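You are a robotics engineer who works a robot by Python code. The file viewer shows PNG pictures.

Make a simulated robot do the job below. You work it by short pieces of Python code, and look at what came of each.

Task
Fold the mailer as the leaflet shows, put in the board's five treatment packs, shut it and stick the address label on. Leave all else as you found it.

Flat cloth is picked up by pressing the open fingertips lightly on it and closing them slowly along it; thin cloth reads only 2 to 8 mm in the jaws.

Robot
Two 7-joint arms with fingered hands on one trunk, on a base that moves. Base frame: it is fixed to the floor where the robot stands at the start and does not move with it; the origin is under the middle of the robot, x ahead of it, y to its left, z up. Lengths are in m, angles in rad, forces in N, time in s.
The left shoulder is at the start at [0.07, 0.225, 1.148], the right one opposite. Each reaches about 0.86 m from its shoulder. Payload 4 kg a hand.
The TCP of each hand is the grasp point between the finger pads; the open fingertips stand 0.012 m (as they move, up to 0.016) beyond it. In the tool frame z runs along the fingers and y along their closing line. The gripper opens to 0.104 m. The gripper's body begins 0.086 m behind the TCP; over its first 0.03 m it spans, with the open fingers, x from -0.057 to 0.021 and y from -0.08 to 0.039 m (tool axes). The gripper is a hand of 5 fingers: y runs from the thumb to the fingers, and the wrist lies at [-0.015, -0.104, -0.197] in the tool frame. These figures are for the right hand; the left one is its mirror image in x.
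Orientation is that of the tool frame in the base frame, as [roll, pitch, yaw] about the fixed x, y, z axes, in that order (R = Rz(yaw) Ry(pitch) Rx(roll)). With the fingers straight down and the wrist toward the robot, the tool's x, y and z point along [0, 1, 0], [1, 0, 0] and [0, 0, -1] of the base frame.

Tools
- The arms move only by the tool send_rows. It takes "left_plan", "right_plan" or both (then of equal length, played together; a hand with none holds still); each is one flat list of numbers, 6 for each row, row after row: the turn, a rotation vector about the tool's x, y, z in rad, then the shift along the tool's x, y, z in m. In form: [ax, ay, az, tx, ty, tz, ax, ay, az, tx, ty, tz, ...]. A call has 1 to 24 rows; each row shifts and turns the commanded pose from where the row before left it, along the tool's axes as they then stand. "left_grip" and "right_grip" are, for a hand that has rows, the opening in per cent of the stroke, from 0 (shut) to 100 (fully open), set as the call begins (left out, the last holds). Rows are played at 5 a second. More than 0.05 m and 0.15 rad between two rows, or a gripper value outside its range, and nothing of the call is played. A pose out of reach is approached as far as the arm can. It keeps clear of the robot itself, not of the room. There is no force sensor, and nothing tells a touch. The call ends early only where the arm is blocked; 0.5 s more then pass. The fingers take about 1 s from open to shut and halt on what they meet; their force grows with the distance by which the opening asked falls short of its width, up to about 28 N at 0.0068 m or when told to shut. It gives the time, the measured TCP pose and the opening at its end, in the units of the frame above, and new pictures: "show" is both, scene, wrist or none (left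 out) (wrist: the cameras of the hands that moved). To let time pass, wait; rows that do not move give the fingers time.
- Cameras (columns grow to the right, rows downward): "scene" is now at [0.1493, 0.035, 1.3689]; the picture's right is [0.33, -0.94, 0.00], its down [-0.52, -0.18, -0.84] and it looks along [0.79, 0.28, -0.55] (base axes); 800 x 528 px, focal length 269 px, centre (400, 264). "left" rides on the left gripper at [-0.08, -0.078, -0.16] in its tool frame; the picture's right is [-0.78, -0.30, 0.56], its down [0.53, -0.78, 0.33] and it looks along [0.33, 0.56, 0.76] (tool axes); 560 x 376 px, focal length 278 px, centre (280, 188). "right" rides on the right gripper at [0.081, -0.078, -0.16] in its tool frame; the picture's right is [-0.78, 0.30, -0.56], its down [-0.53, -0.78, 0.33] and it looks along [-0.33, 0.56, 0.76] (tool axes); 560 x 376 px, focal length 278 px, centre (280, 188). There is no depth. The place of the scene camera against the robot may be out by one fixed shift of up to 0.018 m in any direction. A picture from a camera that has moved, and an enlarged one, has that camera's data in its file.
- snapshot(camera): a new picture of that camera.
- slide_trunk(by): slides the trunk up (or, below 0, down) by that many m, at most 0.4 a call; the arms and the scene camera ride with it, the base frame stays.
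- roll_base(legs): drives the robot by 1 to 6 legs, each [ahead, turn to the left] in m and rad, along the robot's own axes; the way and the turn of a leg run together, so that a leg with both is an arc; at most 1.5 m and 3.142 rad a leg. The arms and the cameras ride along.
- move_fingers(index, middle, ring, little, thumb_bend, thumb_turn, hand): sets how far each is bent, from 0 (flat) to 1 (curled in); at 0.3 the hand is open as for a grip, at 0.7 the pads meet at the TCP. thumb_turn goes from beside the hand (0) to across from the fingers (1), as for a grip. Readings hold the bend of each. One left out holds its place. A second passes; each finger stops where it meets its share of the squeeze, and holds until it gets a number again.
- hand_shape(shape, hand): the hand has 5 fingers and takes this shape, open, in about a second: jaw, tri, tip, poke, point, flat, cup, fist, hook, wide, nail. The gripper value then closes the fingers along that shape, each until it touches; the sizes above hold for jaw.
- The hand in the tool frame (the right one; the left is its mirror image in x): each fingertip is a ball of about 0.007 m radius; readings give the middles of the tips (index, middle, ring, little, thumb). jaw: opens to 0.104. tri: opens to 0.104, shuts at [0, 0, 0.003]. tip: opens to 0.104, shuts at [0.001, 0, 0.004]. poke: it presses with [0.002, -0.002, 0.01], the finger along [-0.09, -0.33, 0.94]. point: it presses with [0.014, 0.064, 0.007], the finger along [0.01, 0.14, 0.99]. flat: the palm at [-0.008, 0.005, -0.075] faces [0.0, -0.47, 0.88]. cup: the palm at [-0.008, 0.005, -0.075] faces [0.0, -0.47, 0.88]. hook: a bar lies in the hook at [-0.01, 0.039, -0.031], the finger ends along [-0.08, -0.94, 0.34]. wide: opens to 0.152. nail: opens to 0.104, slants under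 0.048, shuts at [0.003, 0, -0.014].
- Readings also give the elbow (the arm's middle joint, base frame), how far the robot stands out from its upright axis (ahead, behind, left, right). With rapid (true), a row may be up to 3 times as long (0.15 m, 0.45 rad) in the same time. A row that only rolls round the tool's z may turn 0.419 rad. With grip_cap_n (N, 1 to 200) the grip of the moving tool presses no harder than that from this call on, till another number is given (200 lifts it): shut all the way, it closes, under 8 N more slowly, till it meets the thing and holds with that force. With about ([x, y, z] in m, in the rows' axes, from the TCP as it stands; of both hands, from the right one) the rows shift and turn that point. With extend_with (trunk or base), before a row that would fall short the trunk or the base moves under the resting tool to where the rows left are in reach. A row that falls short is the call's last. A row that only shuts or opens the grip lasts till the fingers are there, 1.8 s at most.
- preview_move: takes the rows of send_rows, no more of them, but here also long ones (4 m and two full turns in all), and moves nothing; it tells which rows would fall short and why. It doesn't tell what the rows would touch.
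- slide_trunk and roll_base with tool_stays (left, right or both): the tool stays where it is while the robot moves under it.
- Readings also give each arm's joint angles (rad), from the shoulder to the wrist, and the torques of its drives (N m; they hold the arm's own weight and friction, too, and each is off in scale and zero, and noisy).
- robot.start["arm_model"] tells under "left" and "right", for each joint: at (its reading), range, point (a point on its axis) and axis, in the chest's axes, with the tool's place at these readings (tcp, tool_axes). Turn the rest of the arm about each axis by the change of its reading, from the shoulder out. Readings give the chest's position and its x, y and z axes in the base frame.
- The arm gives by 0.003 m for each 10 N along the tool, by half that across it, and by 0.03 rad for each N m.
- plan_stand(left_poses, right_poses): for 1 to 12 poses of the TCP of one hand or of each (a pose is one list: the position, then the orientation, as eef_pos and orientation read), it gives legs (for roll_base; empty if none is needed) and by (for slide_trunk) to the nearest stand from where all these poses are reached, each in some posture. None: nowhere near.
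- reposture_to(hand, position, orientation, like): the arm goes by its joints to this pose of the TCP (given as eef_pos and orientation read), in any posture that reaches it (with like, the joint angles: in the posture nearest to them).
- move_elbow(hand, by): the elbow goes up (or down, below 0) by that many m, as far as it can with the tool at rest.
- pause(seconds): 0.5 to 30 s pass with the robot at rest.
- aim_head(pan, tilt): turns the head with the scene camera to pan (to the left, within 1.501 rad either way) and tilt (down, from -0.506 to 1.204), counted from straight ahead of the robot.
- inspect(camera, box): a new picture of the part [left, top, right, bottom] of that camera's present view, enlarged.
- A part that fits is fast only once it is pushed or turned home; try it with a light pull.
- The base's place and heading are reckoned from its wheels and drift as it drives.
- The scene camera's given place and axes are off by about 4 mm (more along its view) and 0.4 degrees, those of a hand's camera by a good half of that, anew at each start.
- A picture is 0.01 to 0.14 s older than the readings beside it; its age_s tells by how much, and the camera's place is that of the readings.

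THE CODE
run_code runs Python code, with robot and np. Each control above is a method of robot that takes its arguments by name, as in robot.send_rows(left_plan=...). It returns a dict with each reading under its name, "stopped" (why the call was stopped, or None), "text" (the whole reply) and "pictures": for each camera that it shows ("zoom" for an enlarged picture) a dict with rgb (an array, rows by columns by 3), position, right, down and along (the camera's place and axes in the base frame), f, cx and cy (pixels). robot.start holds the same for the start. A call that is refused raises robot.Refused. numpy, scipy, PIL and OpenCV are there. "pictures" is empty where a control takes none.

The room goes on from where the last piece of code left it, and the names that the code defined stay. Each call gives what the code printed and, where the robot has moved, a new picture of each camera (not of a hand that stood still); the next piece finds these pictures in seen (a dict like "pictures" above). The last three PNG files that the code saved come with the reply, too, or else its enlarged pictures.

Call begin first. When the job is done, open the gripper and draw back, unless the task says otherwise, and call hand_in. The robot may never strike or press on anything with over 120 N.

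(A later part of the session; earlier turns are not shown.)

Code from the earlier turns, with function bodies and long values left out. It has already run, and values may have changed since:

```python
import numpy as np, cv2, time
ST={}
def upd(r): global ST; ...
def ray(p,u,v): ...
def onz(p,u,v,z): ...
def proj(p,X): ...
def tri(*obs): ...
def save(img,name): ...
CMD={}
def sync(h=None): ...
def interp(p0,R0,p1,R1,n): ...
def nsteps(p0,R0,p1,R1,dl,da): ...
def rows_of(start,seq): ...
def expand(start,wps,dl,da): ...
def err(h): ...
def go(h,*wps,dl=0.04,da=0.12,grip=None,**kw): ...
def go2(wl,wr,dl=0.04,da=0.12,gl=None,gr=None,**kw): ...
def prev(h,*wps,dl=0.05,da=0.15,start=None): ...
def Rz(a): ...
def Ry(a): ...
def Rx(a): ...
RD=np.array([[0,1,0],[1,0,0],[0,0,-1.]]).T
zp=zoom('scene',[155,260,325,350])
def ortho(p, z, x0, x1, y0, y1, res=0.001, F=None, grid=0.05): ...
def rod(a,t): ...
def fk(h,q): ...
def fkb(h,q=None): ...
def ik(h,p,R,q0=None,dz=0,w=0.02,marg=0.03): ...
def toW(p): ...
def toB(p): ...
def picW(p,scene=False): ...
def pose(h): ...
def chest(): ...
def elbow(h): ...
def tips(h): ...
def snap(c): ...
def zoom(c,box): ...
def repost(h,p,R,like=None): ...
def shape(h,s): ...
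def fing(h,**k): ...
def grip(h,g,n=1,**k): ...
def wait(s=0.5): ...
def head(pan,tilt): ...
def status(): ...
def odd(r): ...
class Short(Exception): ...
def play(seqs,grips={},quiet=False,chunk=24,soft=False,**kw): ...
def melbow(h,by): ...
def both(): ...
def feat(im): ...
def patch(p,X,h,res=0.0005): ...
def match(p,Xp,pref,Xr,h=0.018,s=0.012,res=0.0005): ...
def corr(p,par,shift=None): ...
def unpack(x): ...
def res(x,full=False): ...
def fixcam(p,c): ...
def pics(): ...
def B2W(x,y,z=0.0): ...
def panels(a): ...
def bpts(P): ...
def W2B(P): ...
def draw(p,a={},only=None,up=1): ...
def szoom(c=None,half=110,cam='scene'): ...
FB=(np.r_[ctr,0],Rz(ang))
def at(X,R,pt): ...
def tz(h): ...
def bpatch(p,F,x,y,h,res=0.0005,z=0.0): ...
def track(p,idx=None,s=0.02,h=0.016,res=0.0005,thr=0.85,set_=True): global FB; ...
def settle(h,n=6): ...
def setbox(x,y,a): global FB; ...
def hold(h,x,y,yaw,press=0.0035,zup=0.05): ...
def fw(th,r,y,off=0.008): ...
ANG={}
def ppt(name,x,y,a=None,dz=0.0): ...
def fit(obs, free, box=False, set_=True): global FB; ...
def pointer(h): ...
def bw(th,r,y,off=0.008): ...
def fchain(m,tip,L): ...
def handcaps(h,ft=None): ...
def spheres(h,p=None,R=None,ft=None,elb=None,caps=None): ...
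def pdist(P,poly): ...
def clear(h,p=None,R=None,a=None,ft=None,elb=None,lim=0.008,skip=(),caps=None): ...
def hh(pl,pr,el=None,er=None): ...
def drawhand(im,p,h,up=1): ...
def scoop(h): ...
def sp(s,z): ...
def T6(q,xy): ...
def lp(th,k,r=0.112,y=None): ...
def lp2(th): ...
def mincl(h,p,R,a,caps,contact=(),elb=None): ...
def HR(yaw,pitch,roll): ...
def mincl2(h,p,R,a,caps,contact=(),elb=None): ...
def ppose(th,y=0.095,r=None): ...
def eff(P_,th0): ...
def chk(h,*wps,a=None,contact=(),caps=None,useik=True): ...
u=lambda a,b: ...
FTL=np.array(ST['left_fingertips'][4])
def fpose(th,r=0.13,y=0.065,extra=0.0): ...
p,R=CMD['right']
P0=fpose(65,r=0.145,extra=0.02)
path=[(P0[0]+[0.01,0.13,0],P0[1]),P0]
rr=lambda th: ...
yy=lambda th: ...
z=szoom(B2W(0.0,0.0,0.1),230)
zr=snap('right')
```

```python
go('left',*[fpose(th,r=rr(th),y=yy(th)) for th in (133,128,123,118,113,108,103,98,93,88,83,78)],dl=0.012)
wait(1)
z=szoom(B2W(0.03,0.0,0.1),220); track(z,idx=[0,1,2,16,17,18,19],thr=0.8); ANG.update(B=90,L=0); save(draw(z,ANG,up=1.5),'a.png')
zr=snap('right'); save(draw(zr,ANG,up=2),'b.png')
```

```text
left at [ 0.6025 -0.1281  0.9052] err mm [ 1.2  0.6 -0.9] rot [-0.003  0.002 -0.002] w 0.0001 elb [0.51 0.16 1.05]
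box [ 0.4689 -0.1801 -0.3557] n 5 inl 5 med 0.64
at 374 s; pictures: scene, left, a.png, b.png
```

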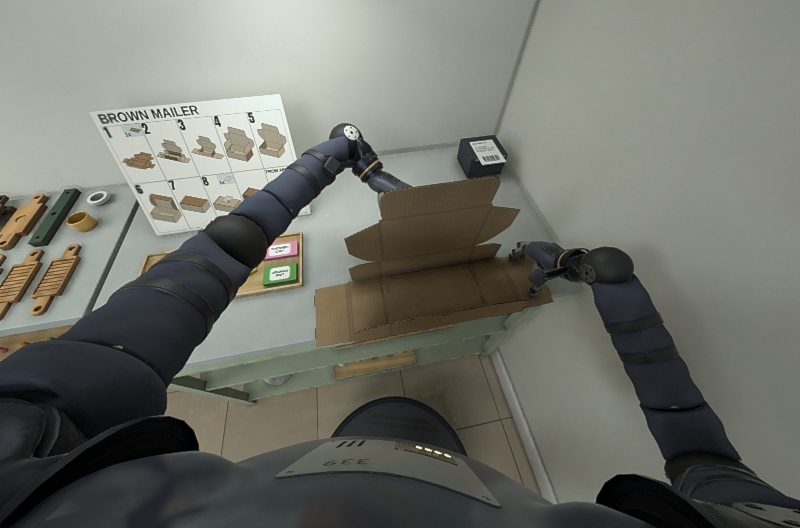

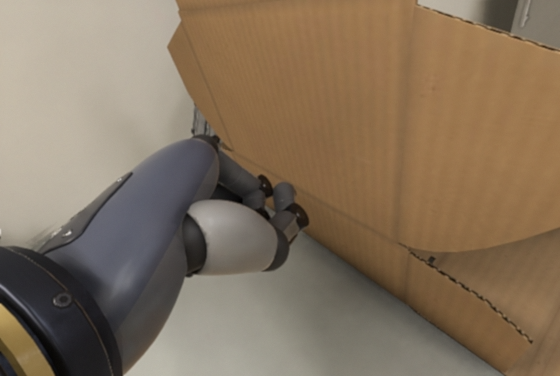

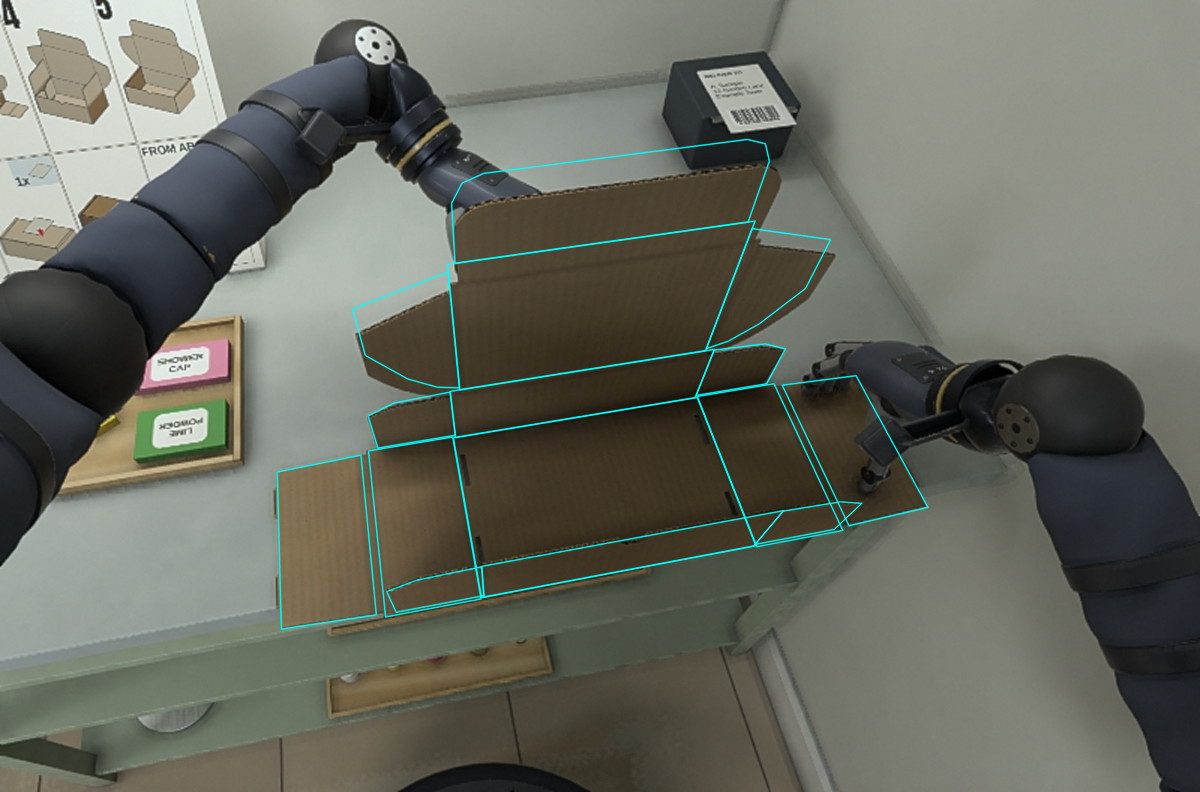

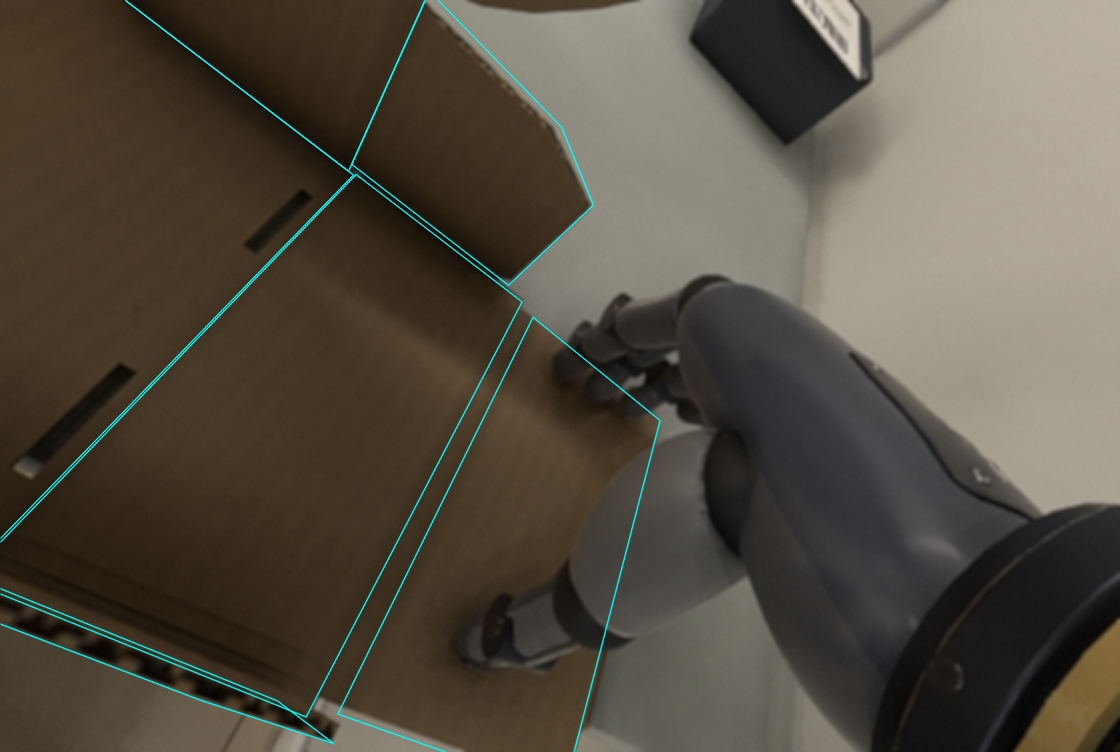

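```python
ANG.update(B=91,L=4,F=89)
p,R=CMD['left']
path=[(p+[0.01,0.06,0.0],None),(p+[0.0,0.2,0.02],Rz(20)@R),([0.52,0.2,0.97],Rz(-60)@RD)]
if chk('left',*path)>0.003: go('left',*path,dl=0.025)
p,R=CMD['right']; go('right',(p+[0,0,0.04],None),dl=0.015); sync('right')
status()
q=ik('left',[0.5,0.22,0.97],Rz(-30)@RD,q0=[0.5,0.6,-0.6,2.0,0.4,-1.5,0.5]); print(q[:3],q[3][3])
z=szoom(B2W(0.03,0.0,0.1),220); track(z,idx=[0,1,2,14,15,16,17,18,19],thr=0.8); save(draw(z,ANG,up=1.5),'a.png')
```

```text
chk left min clear 38.5 mm th1/L step 0 / 32 ik 0.000 elb y 0.17 z 1.03 q [ 0.46  1.9  -0.75  2.34 -1.33  0.55  2.83]
left at [0.5203 0.1994 0.9694] err mm [ 0.3 -0.6 -0.6] rot [-0.007 -0.002  0.002] w 0.0001 elb [0.29 0.49 1.31]
right at [ 0.4805 -0.4115  0.843 ] err mm [-0.6  0.9 -0.2] rot [ 0.003 -0.001 -0.005] w 0.0871 elb [ 0.08 -0.45  0.95]
left [0.5237 0.1987 0.9694] elbow [0.2896 0.4898 1.3113] q [0.298, 1.96, -0.654, 2.332, -1.255, 0.45, 2.768] bend [1.0, 1.0, 1.0, 1.0, 0.85, 0.85]
right [ 0.4805 -0.4115  0.843 ] elbow [ 0.0804 -0.4538  0.9453] q [0.166, 0.675, -0.183, 1.979, 0.695, -1.288, 0.087] bend [0.36, 0.36, 0.36, 0.37, 0.37, 0.98]
(array([-0.1153,  0.5656,  0.6415,  2.4833,  1.0436, -1.8798,  0.0017]), np.float64(0.009677956013612234), np.float64(0.05207900557773123)) [0.2566 0.3733 0.9258]
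box [ 0.4692 -0.1802 -0.3022] n 8 inl 6 med 0.91
at 379 s; pictures: scene, right, left, a.png
```

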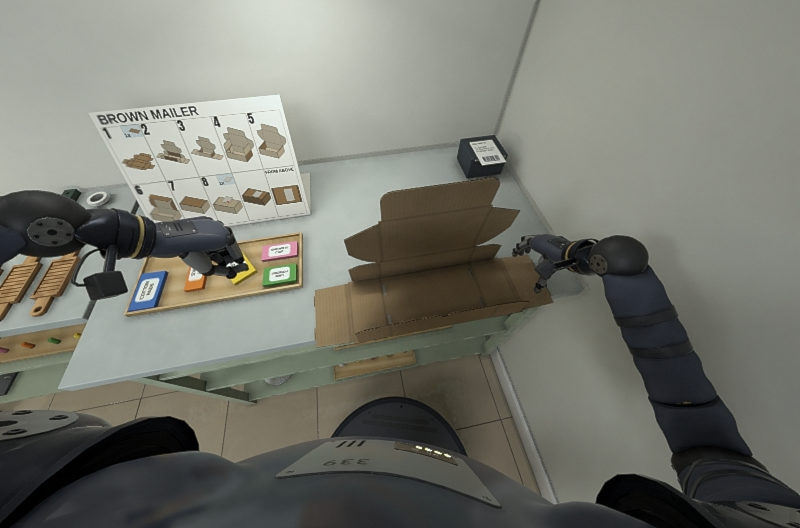

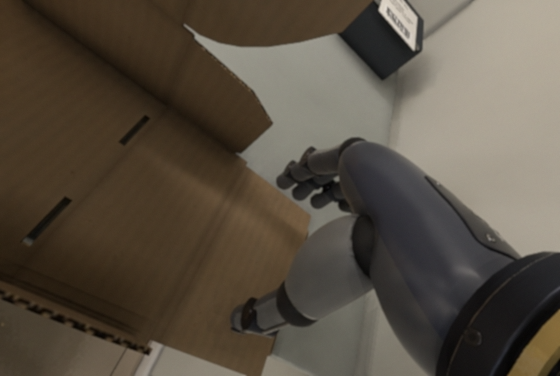

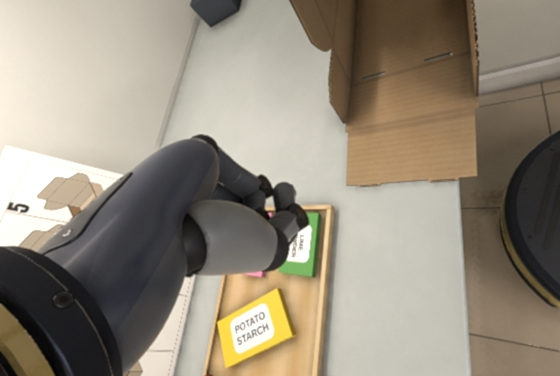

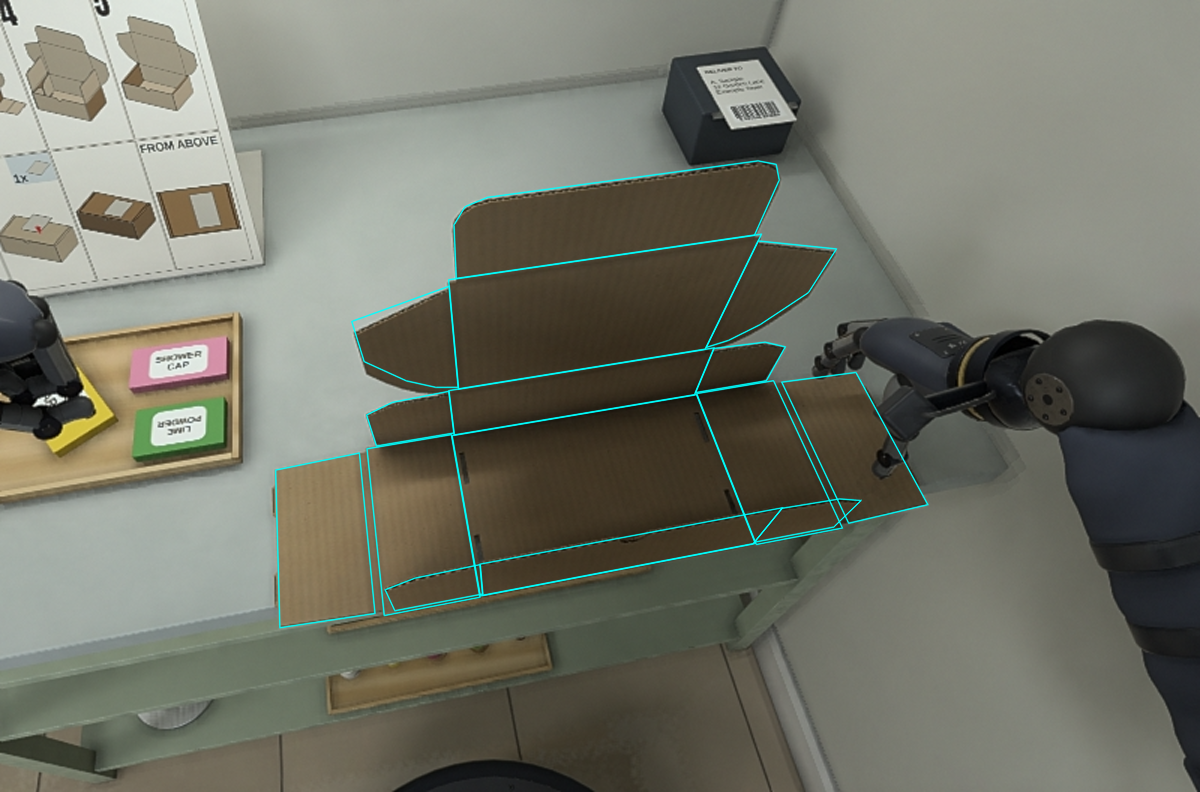

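```python
r=upd(robot.slide_trunk(by=0.09)); 
r=upd(robot.roll_base(legs=[[-0.10,0]])); print(odd(r))
r=upd(robot.roll_base(legs=[[0,0.3]],tool_stays='both')); print(odd(r),ST['robot x, y, heading'])
wait(); sync(); status(); print(chest())
q=ik('left',[0.42,0.33,1.02],Rz(-20)@RD,q0=[0.5,0.6,-0.3,2.0,0.6,-1.5,0.3]); print(q[:3],q[3][3])
repost('left',[0.42,0.33,1.02],Rz(-20)@RD,like=q[0]); status()
if elbow('right')[1]<-0.43: melbow('right',-0.06)
p=head(-0.1,0.95)
z=szoom(B2W(0.0,0.0,0.1),200); track(z,idx=[0,1,2,14,15,16,17,18,19],thr=0.8); save(draw(z,ANG,up=1.5),'a.png')
```

```text
{}
{'cut short': 'leg 1'} [0.255, 0.1893, 0.332]
left [0.4294 0.2258 1.0593] elbow [0.1874 0.5482 1.3288] q [0.065, 1.717, -0.257, 2.283, -1.44, 0.695, 2.918] bend [1.0, 1.0, 1.0, 1.0, 0.85, 0.85]
right [ 0.3863 -0.3836  0.9323] elbow [-0.0145 -0.4349  1.0424] q [0.007, 0.749, -0.033, 2.044, 0.728, -1.251, 0.122] bend [0.36, 0.36, 0.36, 0.37, 0.37, 0.98]
(array([-0.0116,  0.0255,  1.2855]), array([[ 0.9784,  0.207 ,  0.0001],
       [-0.207 ,  0.9784,  0.    ],
       [-0.0001, -0.0001,  1.    ]]))
(array([-0.2062,  0.5254,  0.6533,  2.3741,  0.8981, -1.7104, -0.1047]), np.float64(3.143217719414963e-05), np.float64(0.00015067410803826649)) [0.0989 0.4119 1.0089]
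left at [0.4201 0.3294 1.0201] err mm [ 0.1 -0.6  0.1] rot [ 0.001 -0.001 -0.001] elbow [0.0757 0.4679 1.0595]
left [0.4201 0.3294 1.0201] elbow [0.0757 0.4679 1.0595] q [-0.396, 0.723, 0.642, 2.379, 0.988, -1.492, 0.049] bend [1.0, 1.0, 1.0, 1.0, 0.85, 0.85]
right [ 0.3863 -0.3836  0.9323] elbow [-0.0179 -0.4316  1.0434] q [0.007, 0.747, -0.033, 2.044, 0.726, -1.251, 0.12] bend [0.36, 0.36, 0.36, 0.37, 0.37, 0.98]
right elbow [ 0.0101 -0.3532  0.9877] [0.031, 0.435, 0.169, 2.044, 0.602, -1.457, -0.147] {}
box [ 0.4708 -0.1802 -0.344 ] n 7 inl 6 med 0.59
at 392 s; pictures: scene, right, left, a.png
```

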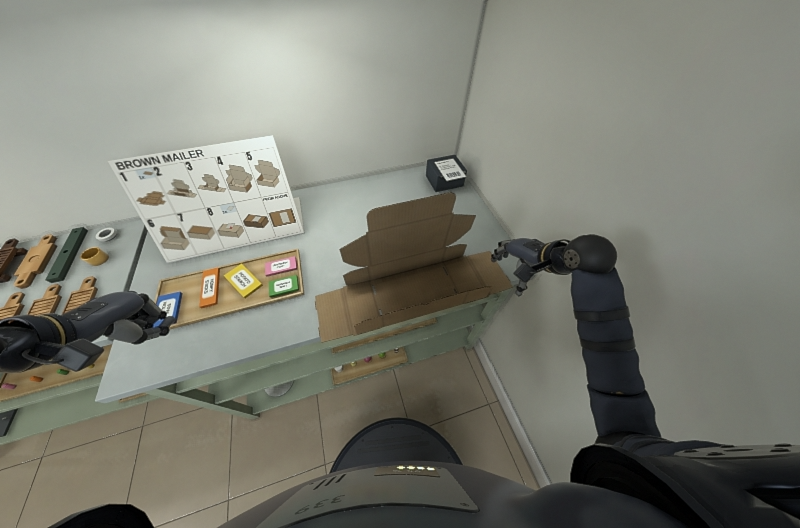

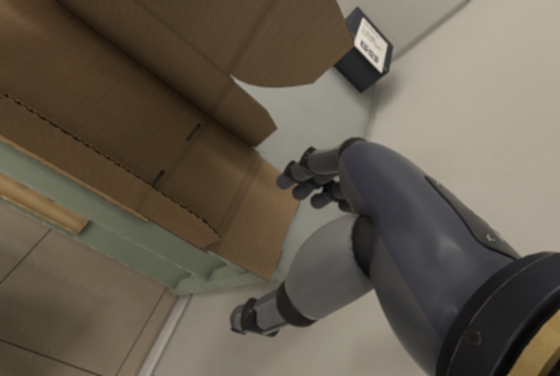

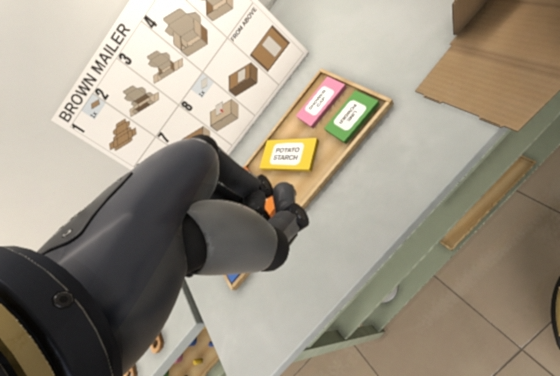

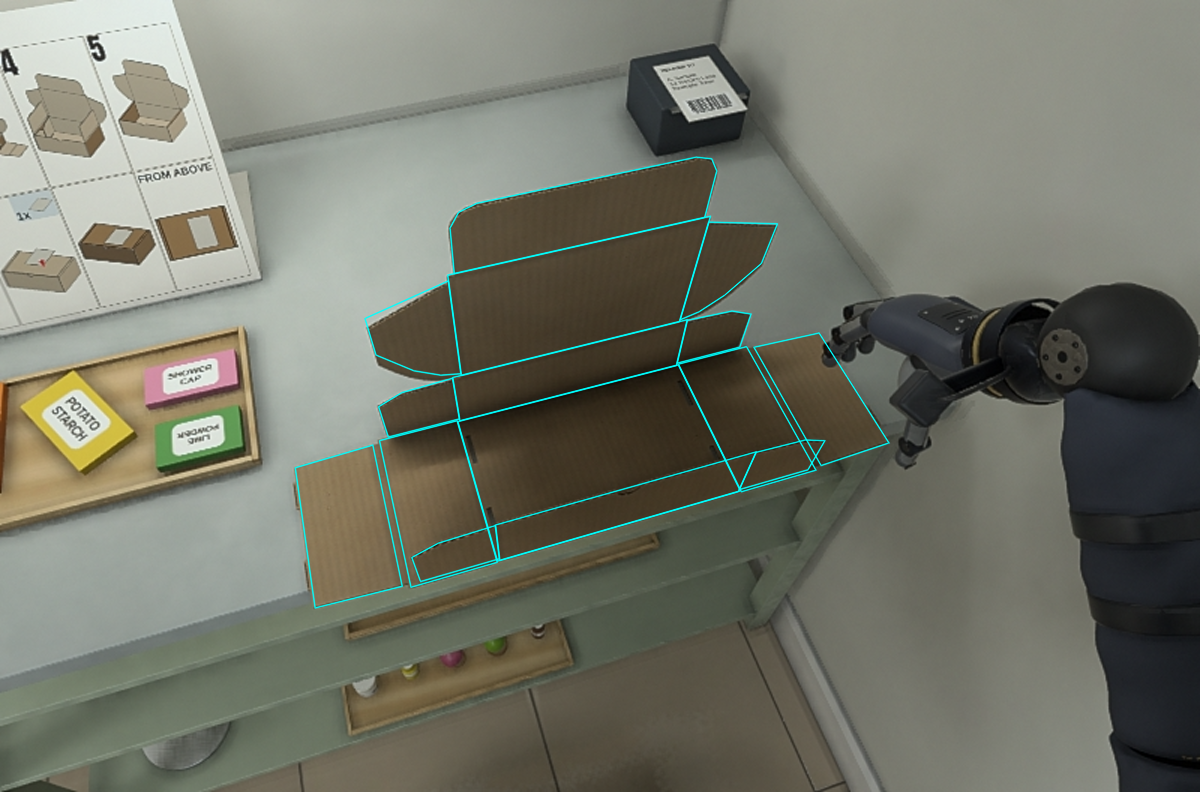

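```python
r=upd(robot.roll_base(legs=[[0,0.21]],tool_stays='right')); print(odd(r),ST['robot x, y, heading'])
wait(); sync()
p=head(-0.1,0.95)
z=szoom(B2W(0.0,0.0,0.1),200); track(z,idx=[0,1,2,14,15,16,17,18,19],thr=0.8)
RB=FB[1]@RD
grip('right',45,n=3)
path=[(B2W(-0.077,-0.1,0.125),RB),(B2W(-0.076,0.005,0.115),RB),(B2W(-0.076,0.005,0.04),RB)]
chk('right',*path); go('right',*path,dl=0.025)
grip('right',0,n=6)
p,R=CMD['right']
go('right',(p+[-0.002,0.06,0.001],Rz(1.5)@R),dl=0.008)
setbox(FB[0][0]-0.002,FB[0][1]+0.06,0)
z=szoom(B2W(0.0,0.0,0.1),200); track(z,idx=[0,1,2,14,15,16,17,18,19],thr=0.8); save(draw(z,ANG,up=1.5),'a.png')
save(ortho(p_:=snap('scene'),0.803,0.35,0.8,-0.55,0.55,res=0.001,grid=0.05),'b.png')
```

```text
{} [0.2554, 0.1894, 0.546]
box [ 0.4738 -0.1784 -0.3281] n 7 inl 6 med 0.48
right at [ 0.3867 -0.3845  0.9325] err mm [0.1 0.  0. ] rot [-0.001 -0.    -0.   ] w 0.0464 elb [ 0.01 -0.35  1.  ]
chk right min clear 22.0 mm lit1/F step 24 / 25 ik 0.000 elb y -0.35 z 0.96 q [-0.25  0.12 -0.12  2.16 -0.02 -1.26  0.18]
right at [ 0.3986 -0.1732  0.8449] err mm [ 0.8 -0.2  0.7] rot [-0.    -0.003  0.002] w 0.0466 elb [ 0.   -0.27  0.96]
right at [ 0.3987 -0.1733  0.8453] err mm [ 0.8 -0.4  1.1] rot [ 0.001 -0.006  0.004] w 0.0 elb [ 0.   -0.27  0.97]
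right at [ 0.3972 -0.1137  0.8461] err mm [ 1.3 -0.7  0.9] rot [-0.002 -0.001 -0.002] w 0.0 elb [ 0.02 -0.27  0.97]
track failed []
at 406 s; pictures: scene, right, left, a.png, b.png
```

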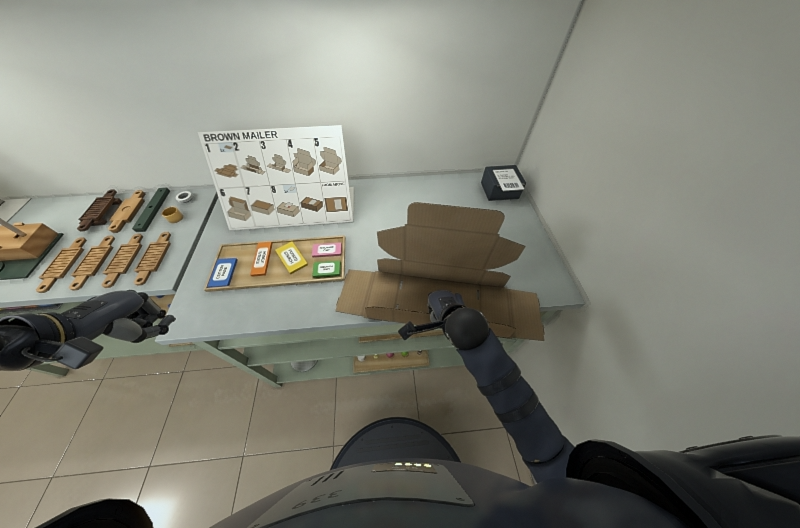

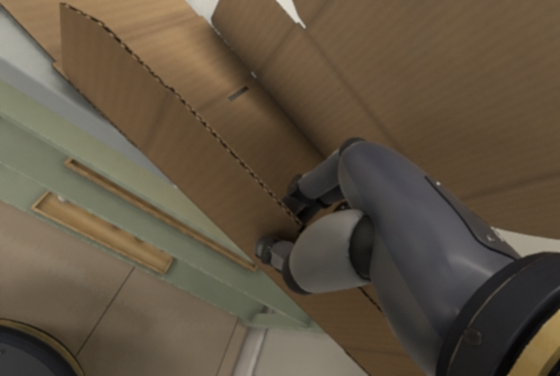

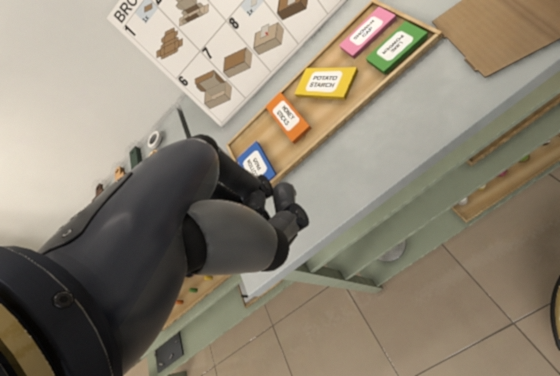

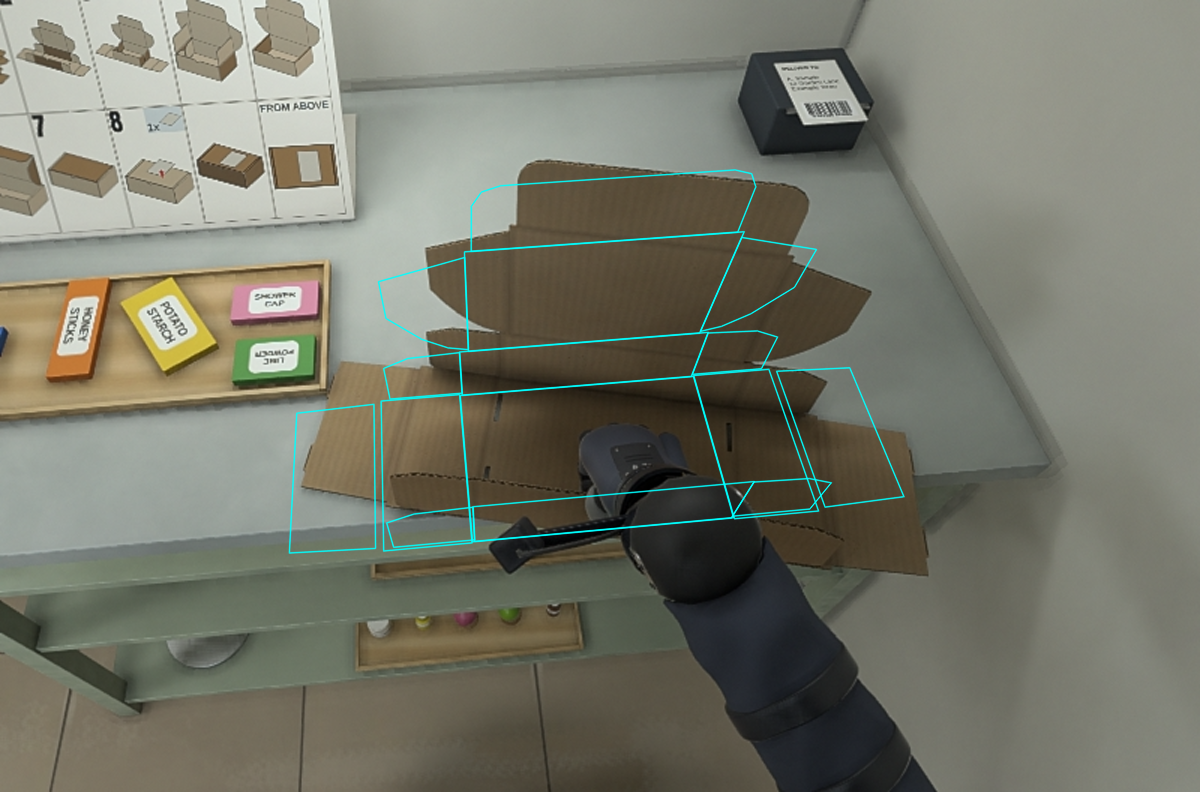

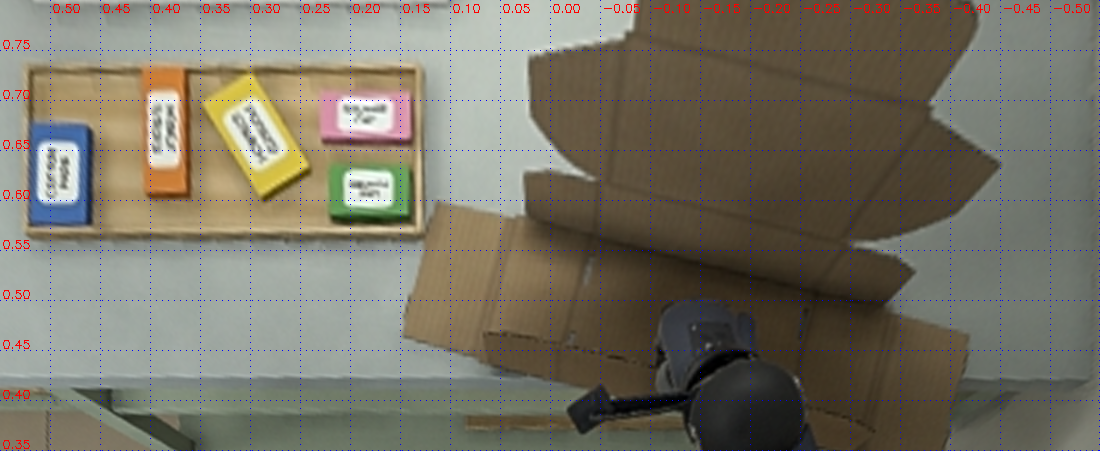

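```python
setbox(0.47,-0.135,-13); 
fit([(z,'Il',70,274,*u(342,363)),(z,'Il',-70,274,*u(302,486)),(z,'Ir',-70,-274,*u(927,575)),(z,'Ir',70,-274,*u(905,433)),(z,'EFl',-134,184,*u(391,477)),(z,'Wl',269,173,*u(426,248)),(z,'Wr',269,-173,*u(871,292)),(z,'EBl',134,184,*u(427,332)),(z,'base',40,-110,*u(730,437))],['B','L','F'],box=True)
shape('left','point'); settle('left'); PT=np.array(ST['left_fingertips'][0]); print(ST['left_fingertips'])
X=B2W(0.095,0.245,0.005); print(X)
RL0=Rz(-10)@RD
path=[at(X+[-0.03,0.1,0.13],RL0,PT),at(X+[0,0,0.08],RL0,PT),at(X+[0,0,0.0015],RL0,PT)]
chk('left',*path,contact=[])
print(clear('left',*path[-1],lim=0.015),hh(path[-1],pose('right'),None,elbow('right')))
P,rr_,N=spheres('left',*path[-1]); m=(P[:,1]+rr_>0.12)&(P[:,0]+rr_>0.56); print((P[m,2]-rr_[m]).min())
```

```text
{'B': 87.7, 'L': 8.1, 'F': 90.4} box [ 0.4641 -0.1355] -13.93 res mm [1.5 2.1 0.7 1.5 0.2 2.6 2.6 0.4 0.7]
[[-0.0138, 0.0625, 0.0001], [0.0093, -0.0072, -0.057], [0.0249, -0.0101, -0.0631], [0.0371, -0.0093, -0.0672], [-0.0175, 0.0311, -0.0269]]
[0.6153 0.0794 0.8092]
chk left min clear 1.9 mm idx3/table step 40 / 41 ik 0.000 elb y 0.29 z 0.98 q [ 0.35  0.15 -0.55  1.49  0.07 -1.11  0.4 ]
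{'idx3/table': 2} (113, 'cam', 'cam')
0.8377822069332533
at 409 s; pictures: scene
```

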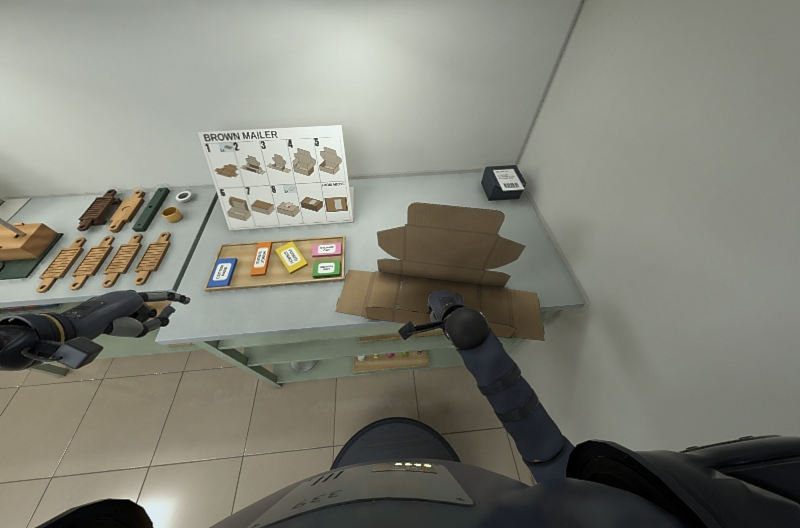

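```python
RL0=Rz(-18)@RD
path=[at(X+[-0.03,0.1,0.13],RL0,PT),at(X+[0,0,0.08],RL0,PT)]
go('left',*path); sync('left')
go('left',at(X+[0,0,0.008],RL0,PT),at(X+[0,0,-0.0015],RL0,PT),dl=0.012); print(tips('left')[0],err('left'))
go('left',at([0.547,0.088,X[2]-0.0015],RL0,PT),dl=0.006); print(tips('left')[0])
setbox(0.47,-0.115,0)
z=szoom(B2W(0.0,0.0,0.1),200); track(z,idx=[0,1,2,14,15,16,17,18,19],thr=0.8); save(draw(z,ANG,up=1.5),'a.png')
```

```text
left at [0.5605 0.1114 0.8881] err mm [ 0.3 -0.5 -1.2] rot [ 0.003 -0.005  0.002] w 0.0001 elb [0.22 0.32 1.  ]
left at [0.5612 0.1123 0.8069] err mm [ 1.1  0.4 -0.9] rot [-0.006  0.001 -0.006] w 0.0001 elb [0.19 0.31 0.99]
[0.6162 0.0795 0.8069] (array([ 0.0011,  0.0004, -0.0009]), array([-0.0059,  0.0013, -0.0056]))
left at [0.4923 0.1219 0.809 ] err mm [0.5 1.4 1.2] rot [-0.007 -0.006 -0.005] w 0.0001 elb [0.14 0.34 0.98]
[0.5463 0.0895 0.8098]
track failed []
at 417 s; pictures: scene, left, a.png
```

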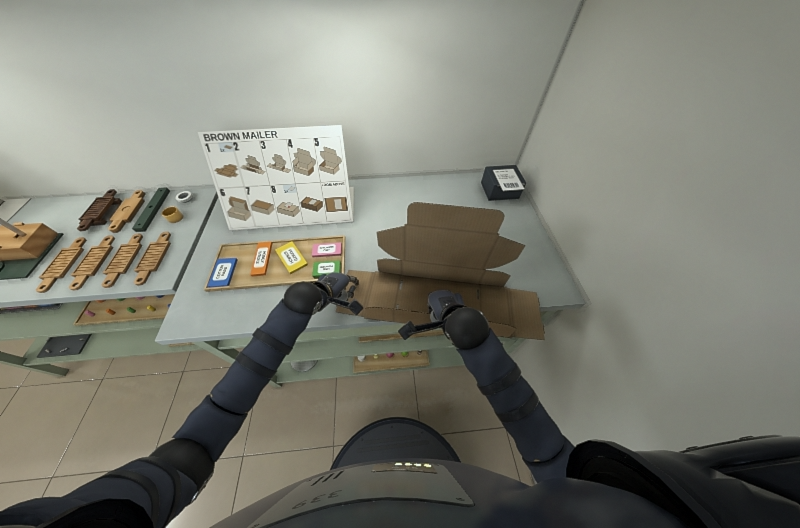

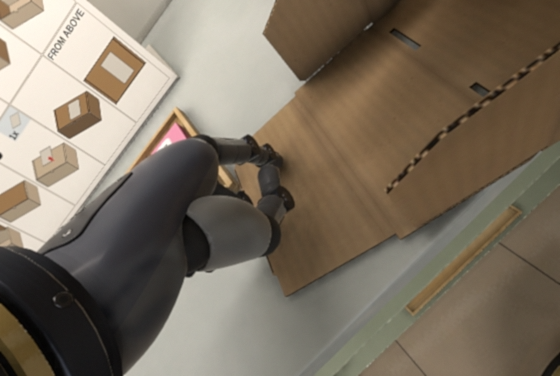

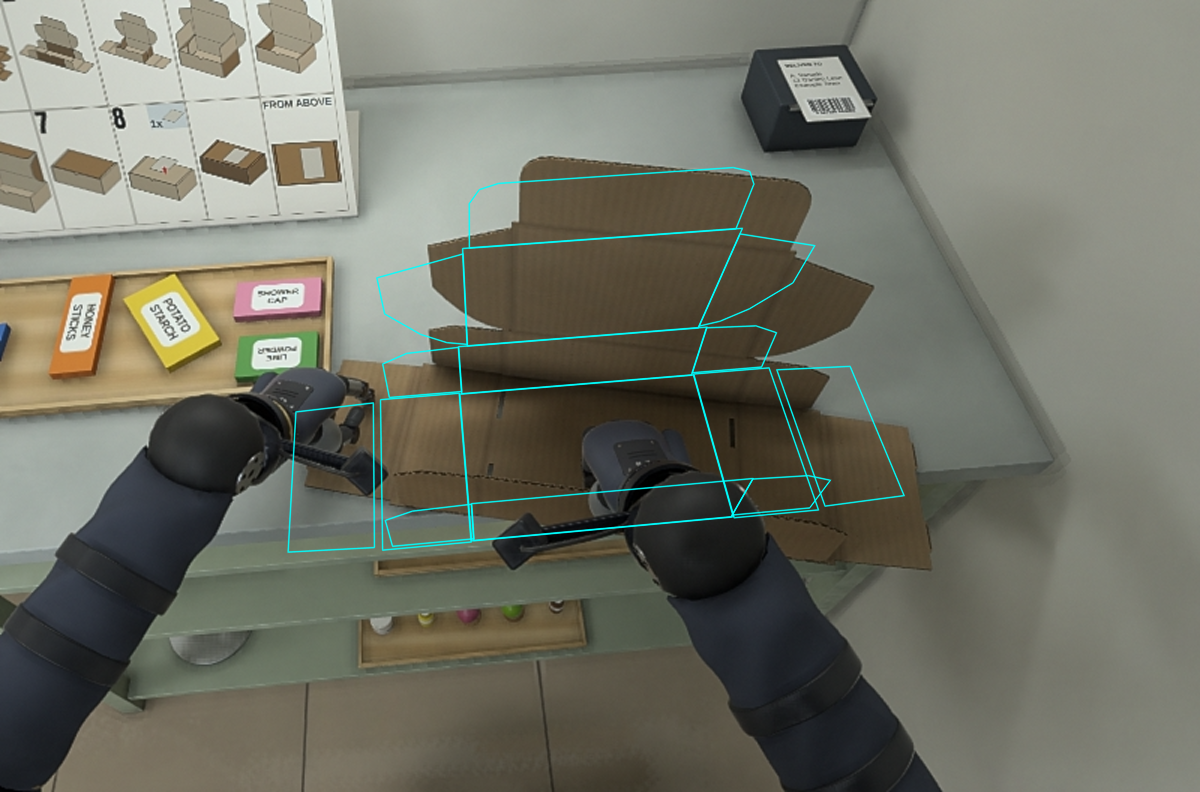

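```python
p,R=CMD['left']; go('left',(p+[0,0,0.03],None),(p+[-0.03,0.16,0.13],None),dl=0.025)
print(ST['right_fingertips'])
p,R=CMD['right']
go('right',(p+[-0.004,0,0.001],Rz(14)@R),da=0.03)
setbox(0.467,-0.116,0)
z=szoom(B2W(0.0,0.0,0.1),200); track(z,idx=[0,1,2,14,15,16,17,18,19],thr=0.8); save(draw(z,ANG,up=1.5),'a.png')
```

```text
left at [0.4621 0.2823 0.9377] err mm [ 0.3  1.9 -0.1] rot [-0.007 -0.002 -0.005] w 0.0001 elb [0.11 0.46 1.04]
[[0.0051, 0.0065, 0.0027], [-0.0115, 0.0024, 0.0031], [-0.0255, -0.0008, -0.0021], [-0.0416, 0.0023, -0.0125], [-0.0005, -0.0067, 0.0019]]
right at [ 0.3927 -0.1139  0.846 ] err mm [ 0.9 -0.9 -0.2] rot [-0.    -0.003 -0.005] w 0.0 elb [ 0.03 -0.31  0.97]
track failed []
at 422 s; pictures: scene, right, left, a.png
```

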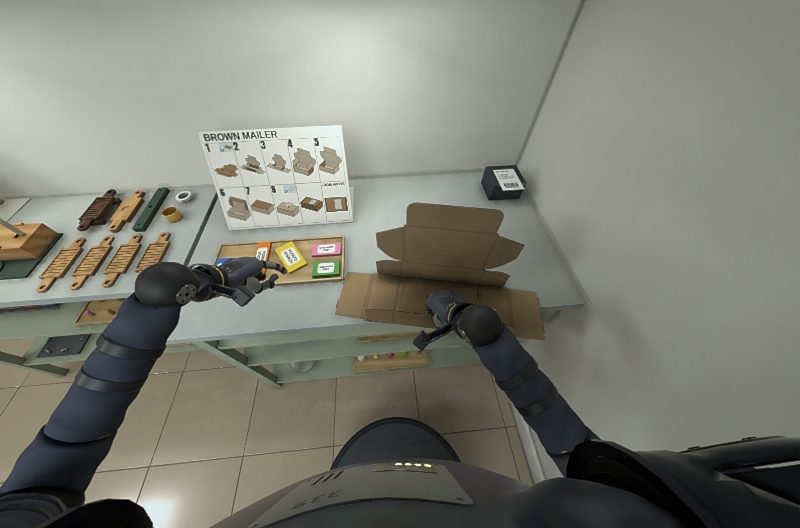

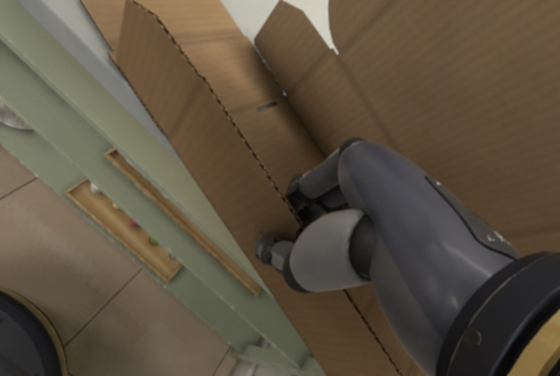

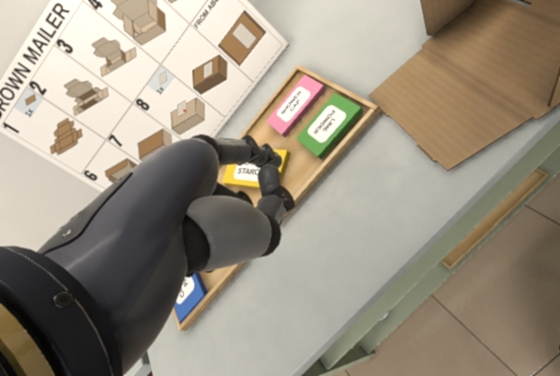

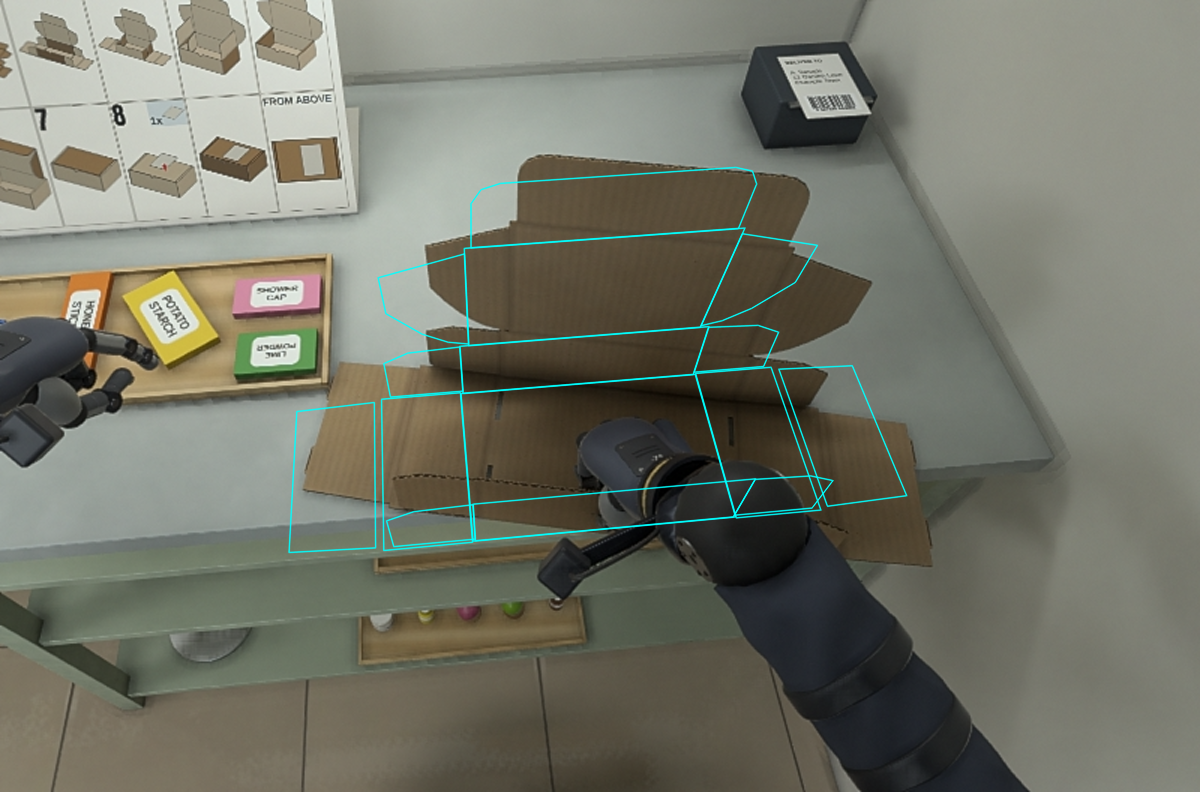

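```python
print(ST['right_fingertips'])
p,R=CMD['right']
go('right',(p+[0.002,-0.045,0.0],None),dl=0.006)
print(ST['right_fingertips'])
setbox(0.469,-0.158,0)
z=szoom(B2W(0.0,0.0,0.1),200); track(z,idx=[0,1,2,14,15,16,17,18,19],thr=0.8); save(draw(z,ANG,up=1.5),'a.png')
save(np.vstack([ortho(q,0.81,0.53,0.77,0.08,0.56,res=0.0006,grid=0.05) for q in (fixcam(picW(zp,True),'scene'),szoom([0.65,0.33,0.81],90))]),'b.png')
```

```text
[[0.006, 0.008, 0.0039], [-0.0101, 0.0016, 0.0024], [-0.0266, -0.0006, -0.0023], [-0.0416, 0.0023, -0.0125], [0.0017, -0.0064, 0.0008]]
right at [ 0.3961 -0.1577  0.8466] err mm [2.2 0.2 0.4] rot [-0.    -0.003  0.002] w 0.0 elb [ 0.03 -0.34  0.99]
[[0.0062, 0.0057, 0.0038], [-0.0116, 0.0045, 0.0041], [-0.0275, 0.001, -0.001], [-0.0416, 0.0023, -0.0125], [-0.0007, -0.0066, 0.0021]]
track failed [14]
at 424 s; pictures: scene, right, a.png, b.png
```

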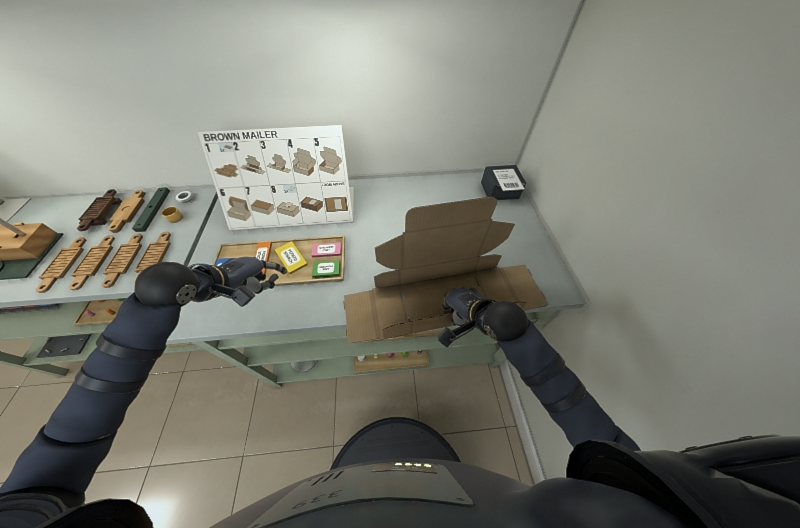

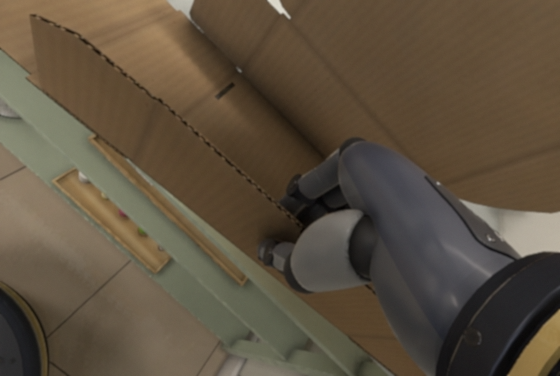

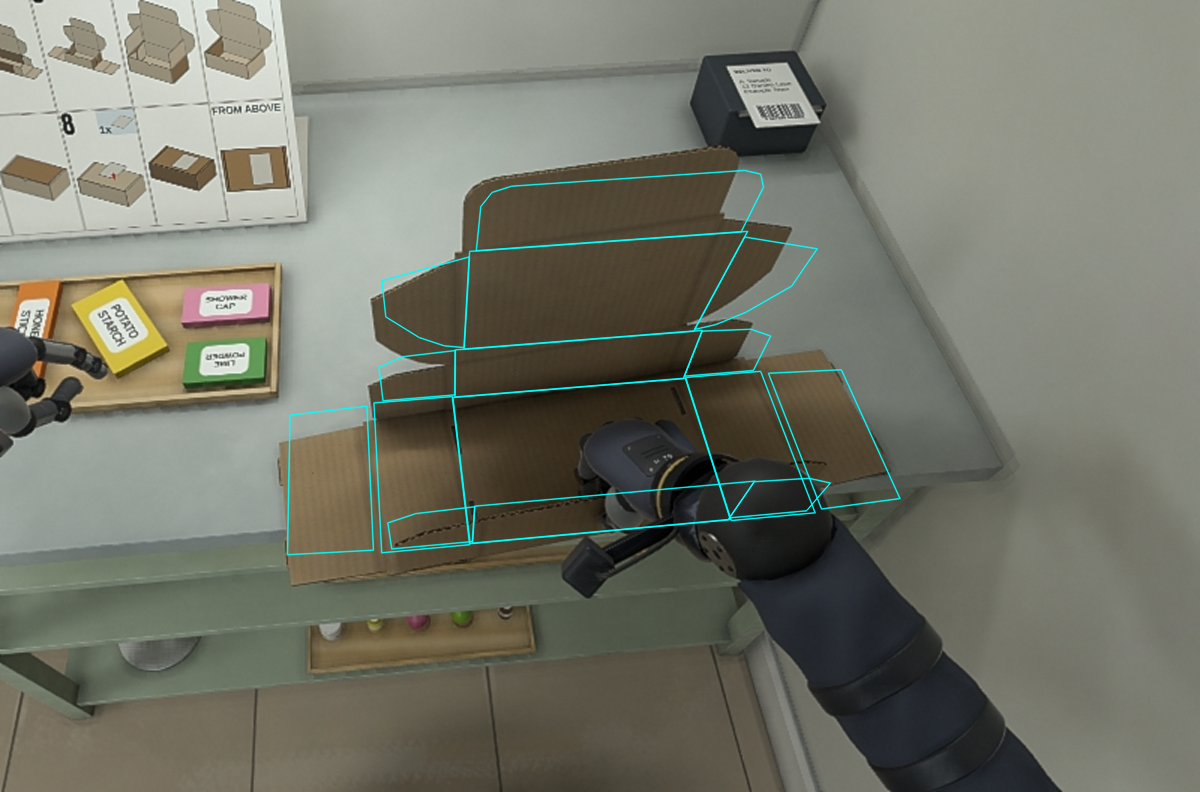

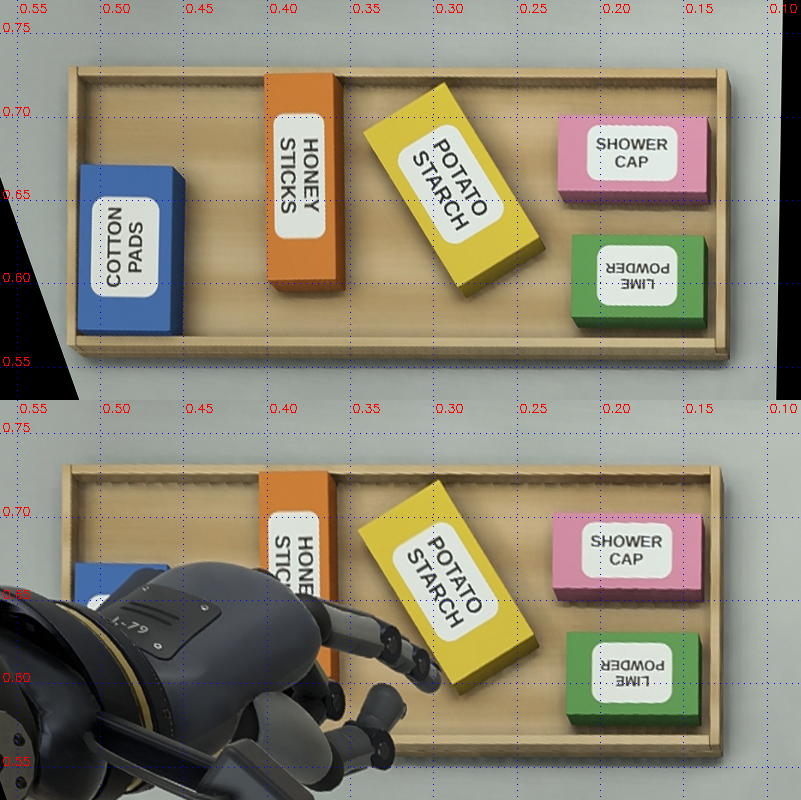

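```python
SIDE=[0,1,2,14,15,16,17,18,19]
setbox(0.47,-0.155,5.5); track(z,idx=SIDE,thr=0.8)
def bxy(): return FB[0][0],FB[0][1],np.degrees(np.arctan2(FB[1][1,0],FB[1][0,0]))
for i in range(2):
    p,R=CMD['right']; x,y,a=bxy()
    if a<-1: print('stop'); break
    go('right',(p+[0.0,0.047,0.0],None),dl=0.006)
    setbox(x,y+0.045,a-2)
    z=szoom(B2W(0.0,0.0,0.1),200); r_=track(z,idx=SIDE,thr=0.8)
    if r_ is None: break
save(draw(z,ANG,up=1.5),'a.png')
```

```text
box [ 0.4674 -0.155   5.6376] n 5 inl 4 med 0.46
right at [ 0.3962 -0.1113  0.8472] err mm [ 2.3 -0.3  1. ] rot [ 0.002 -0.001 -0.001] w 0.0 elb [ 0.04 -0.31  0.97]
box [ 0.4662 -0.112   3.5662] n 6 inl 5 med 0.83
right at [ 0.3953 -0.0641  0.847 ] err mm [ 1.5 -0.1  0.8] rot [ 0.002 -0.001 -0.001] w 0.0 elb [ 0.05 -0.27  0.96]
box [ 0.4659 -0.0672  3.4507] n 6 inl 5 med 0.95
at 428 s; pictures: scene, right, a.png
```

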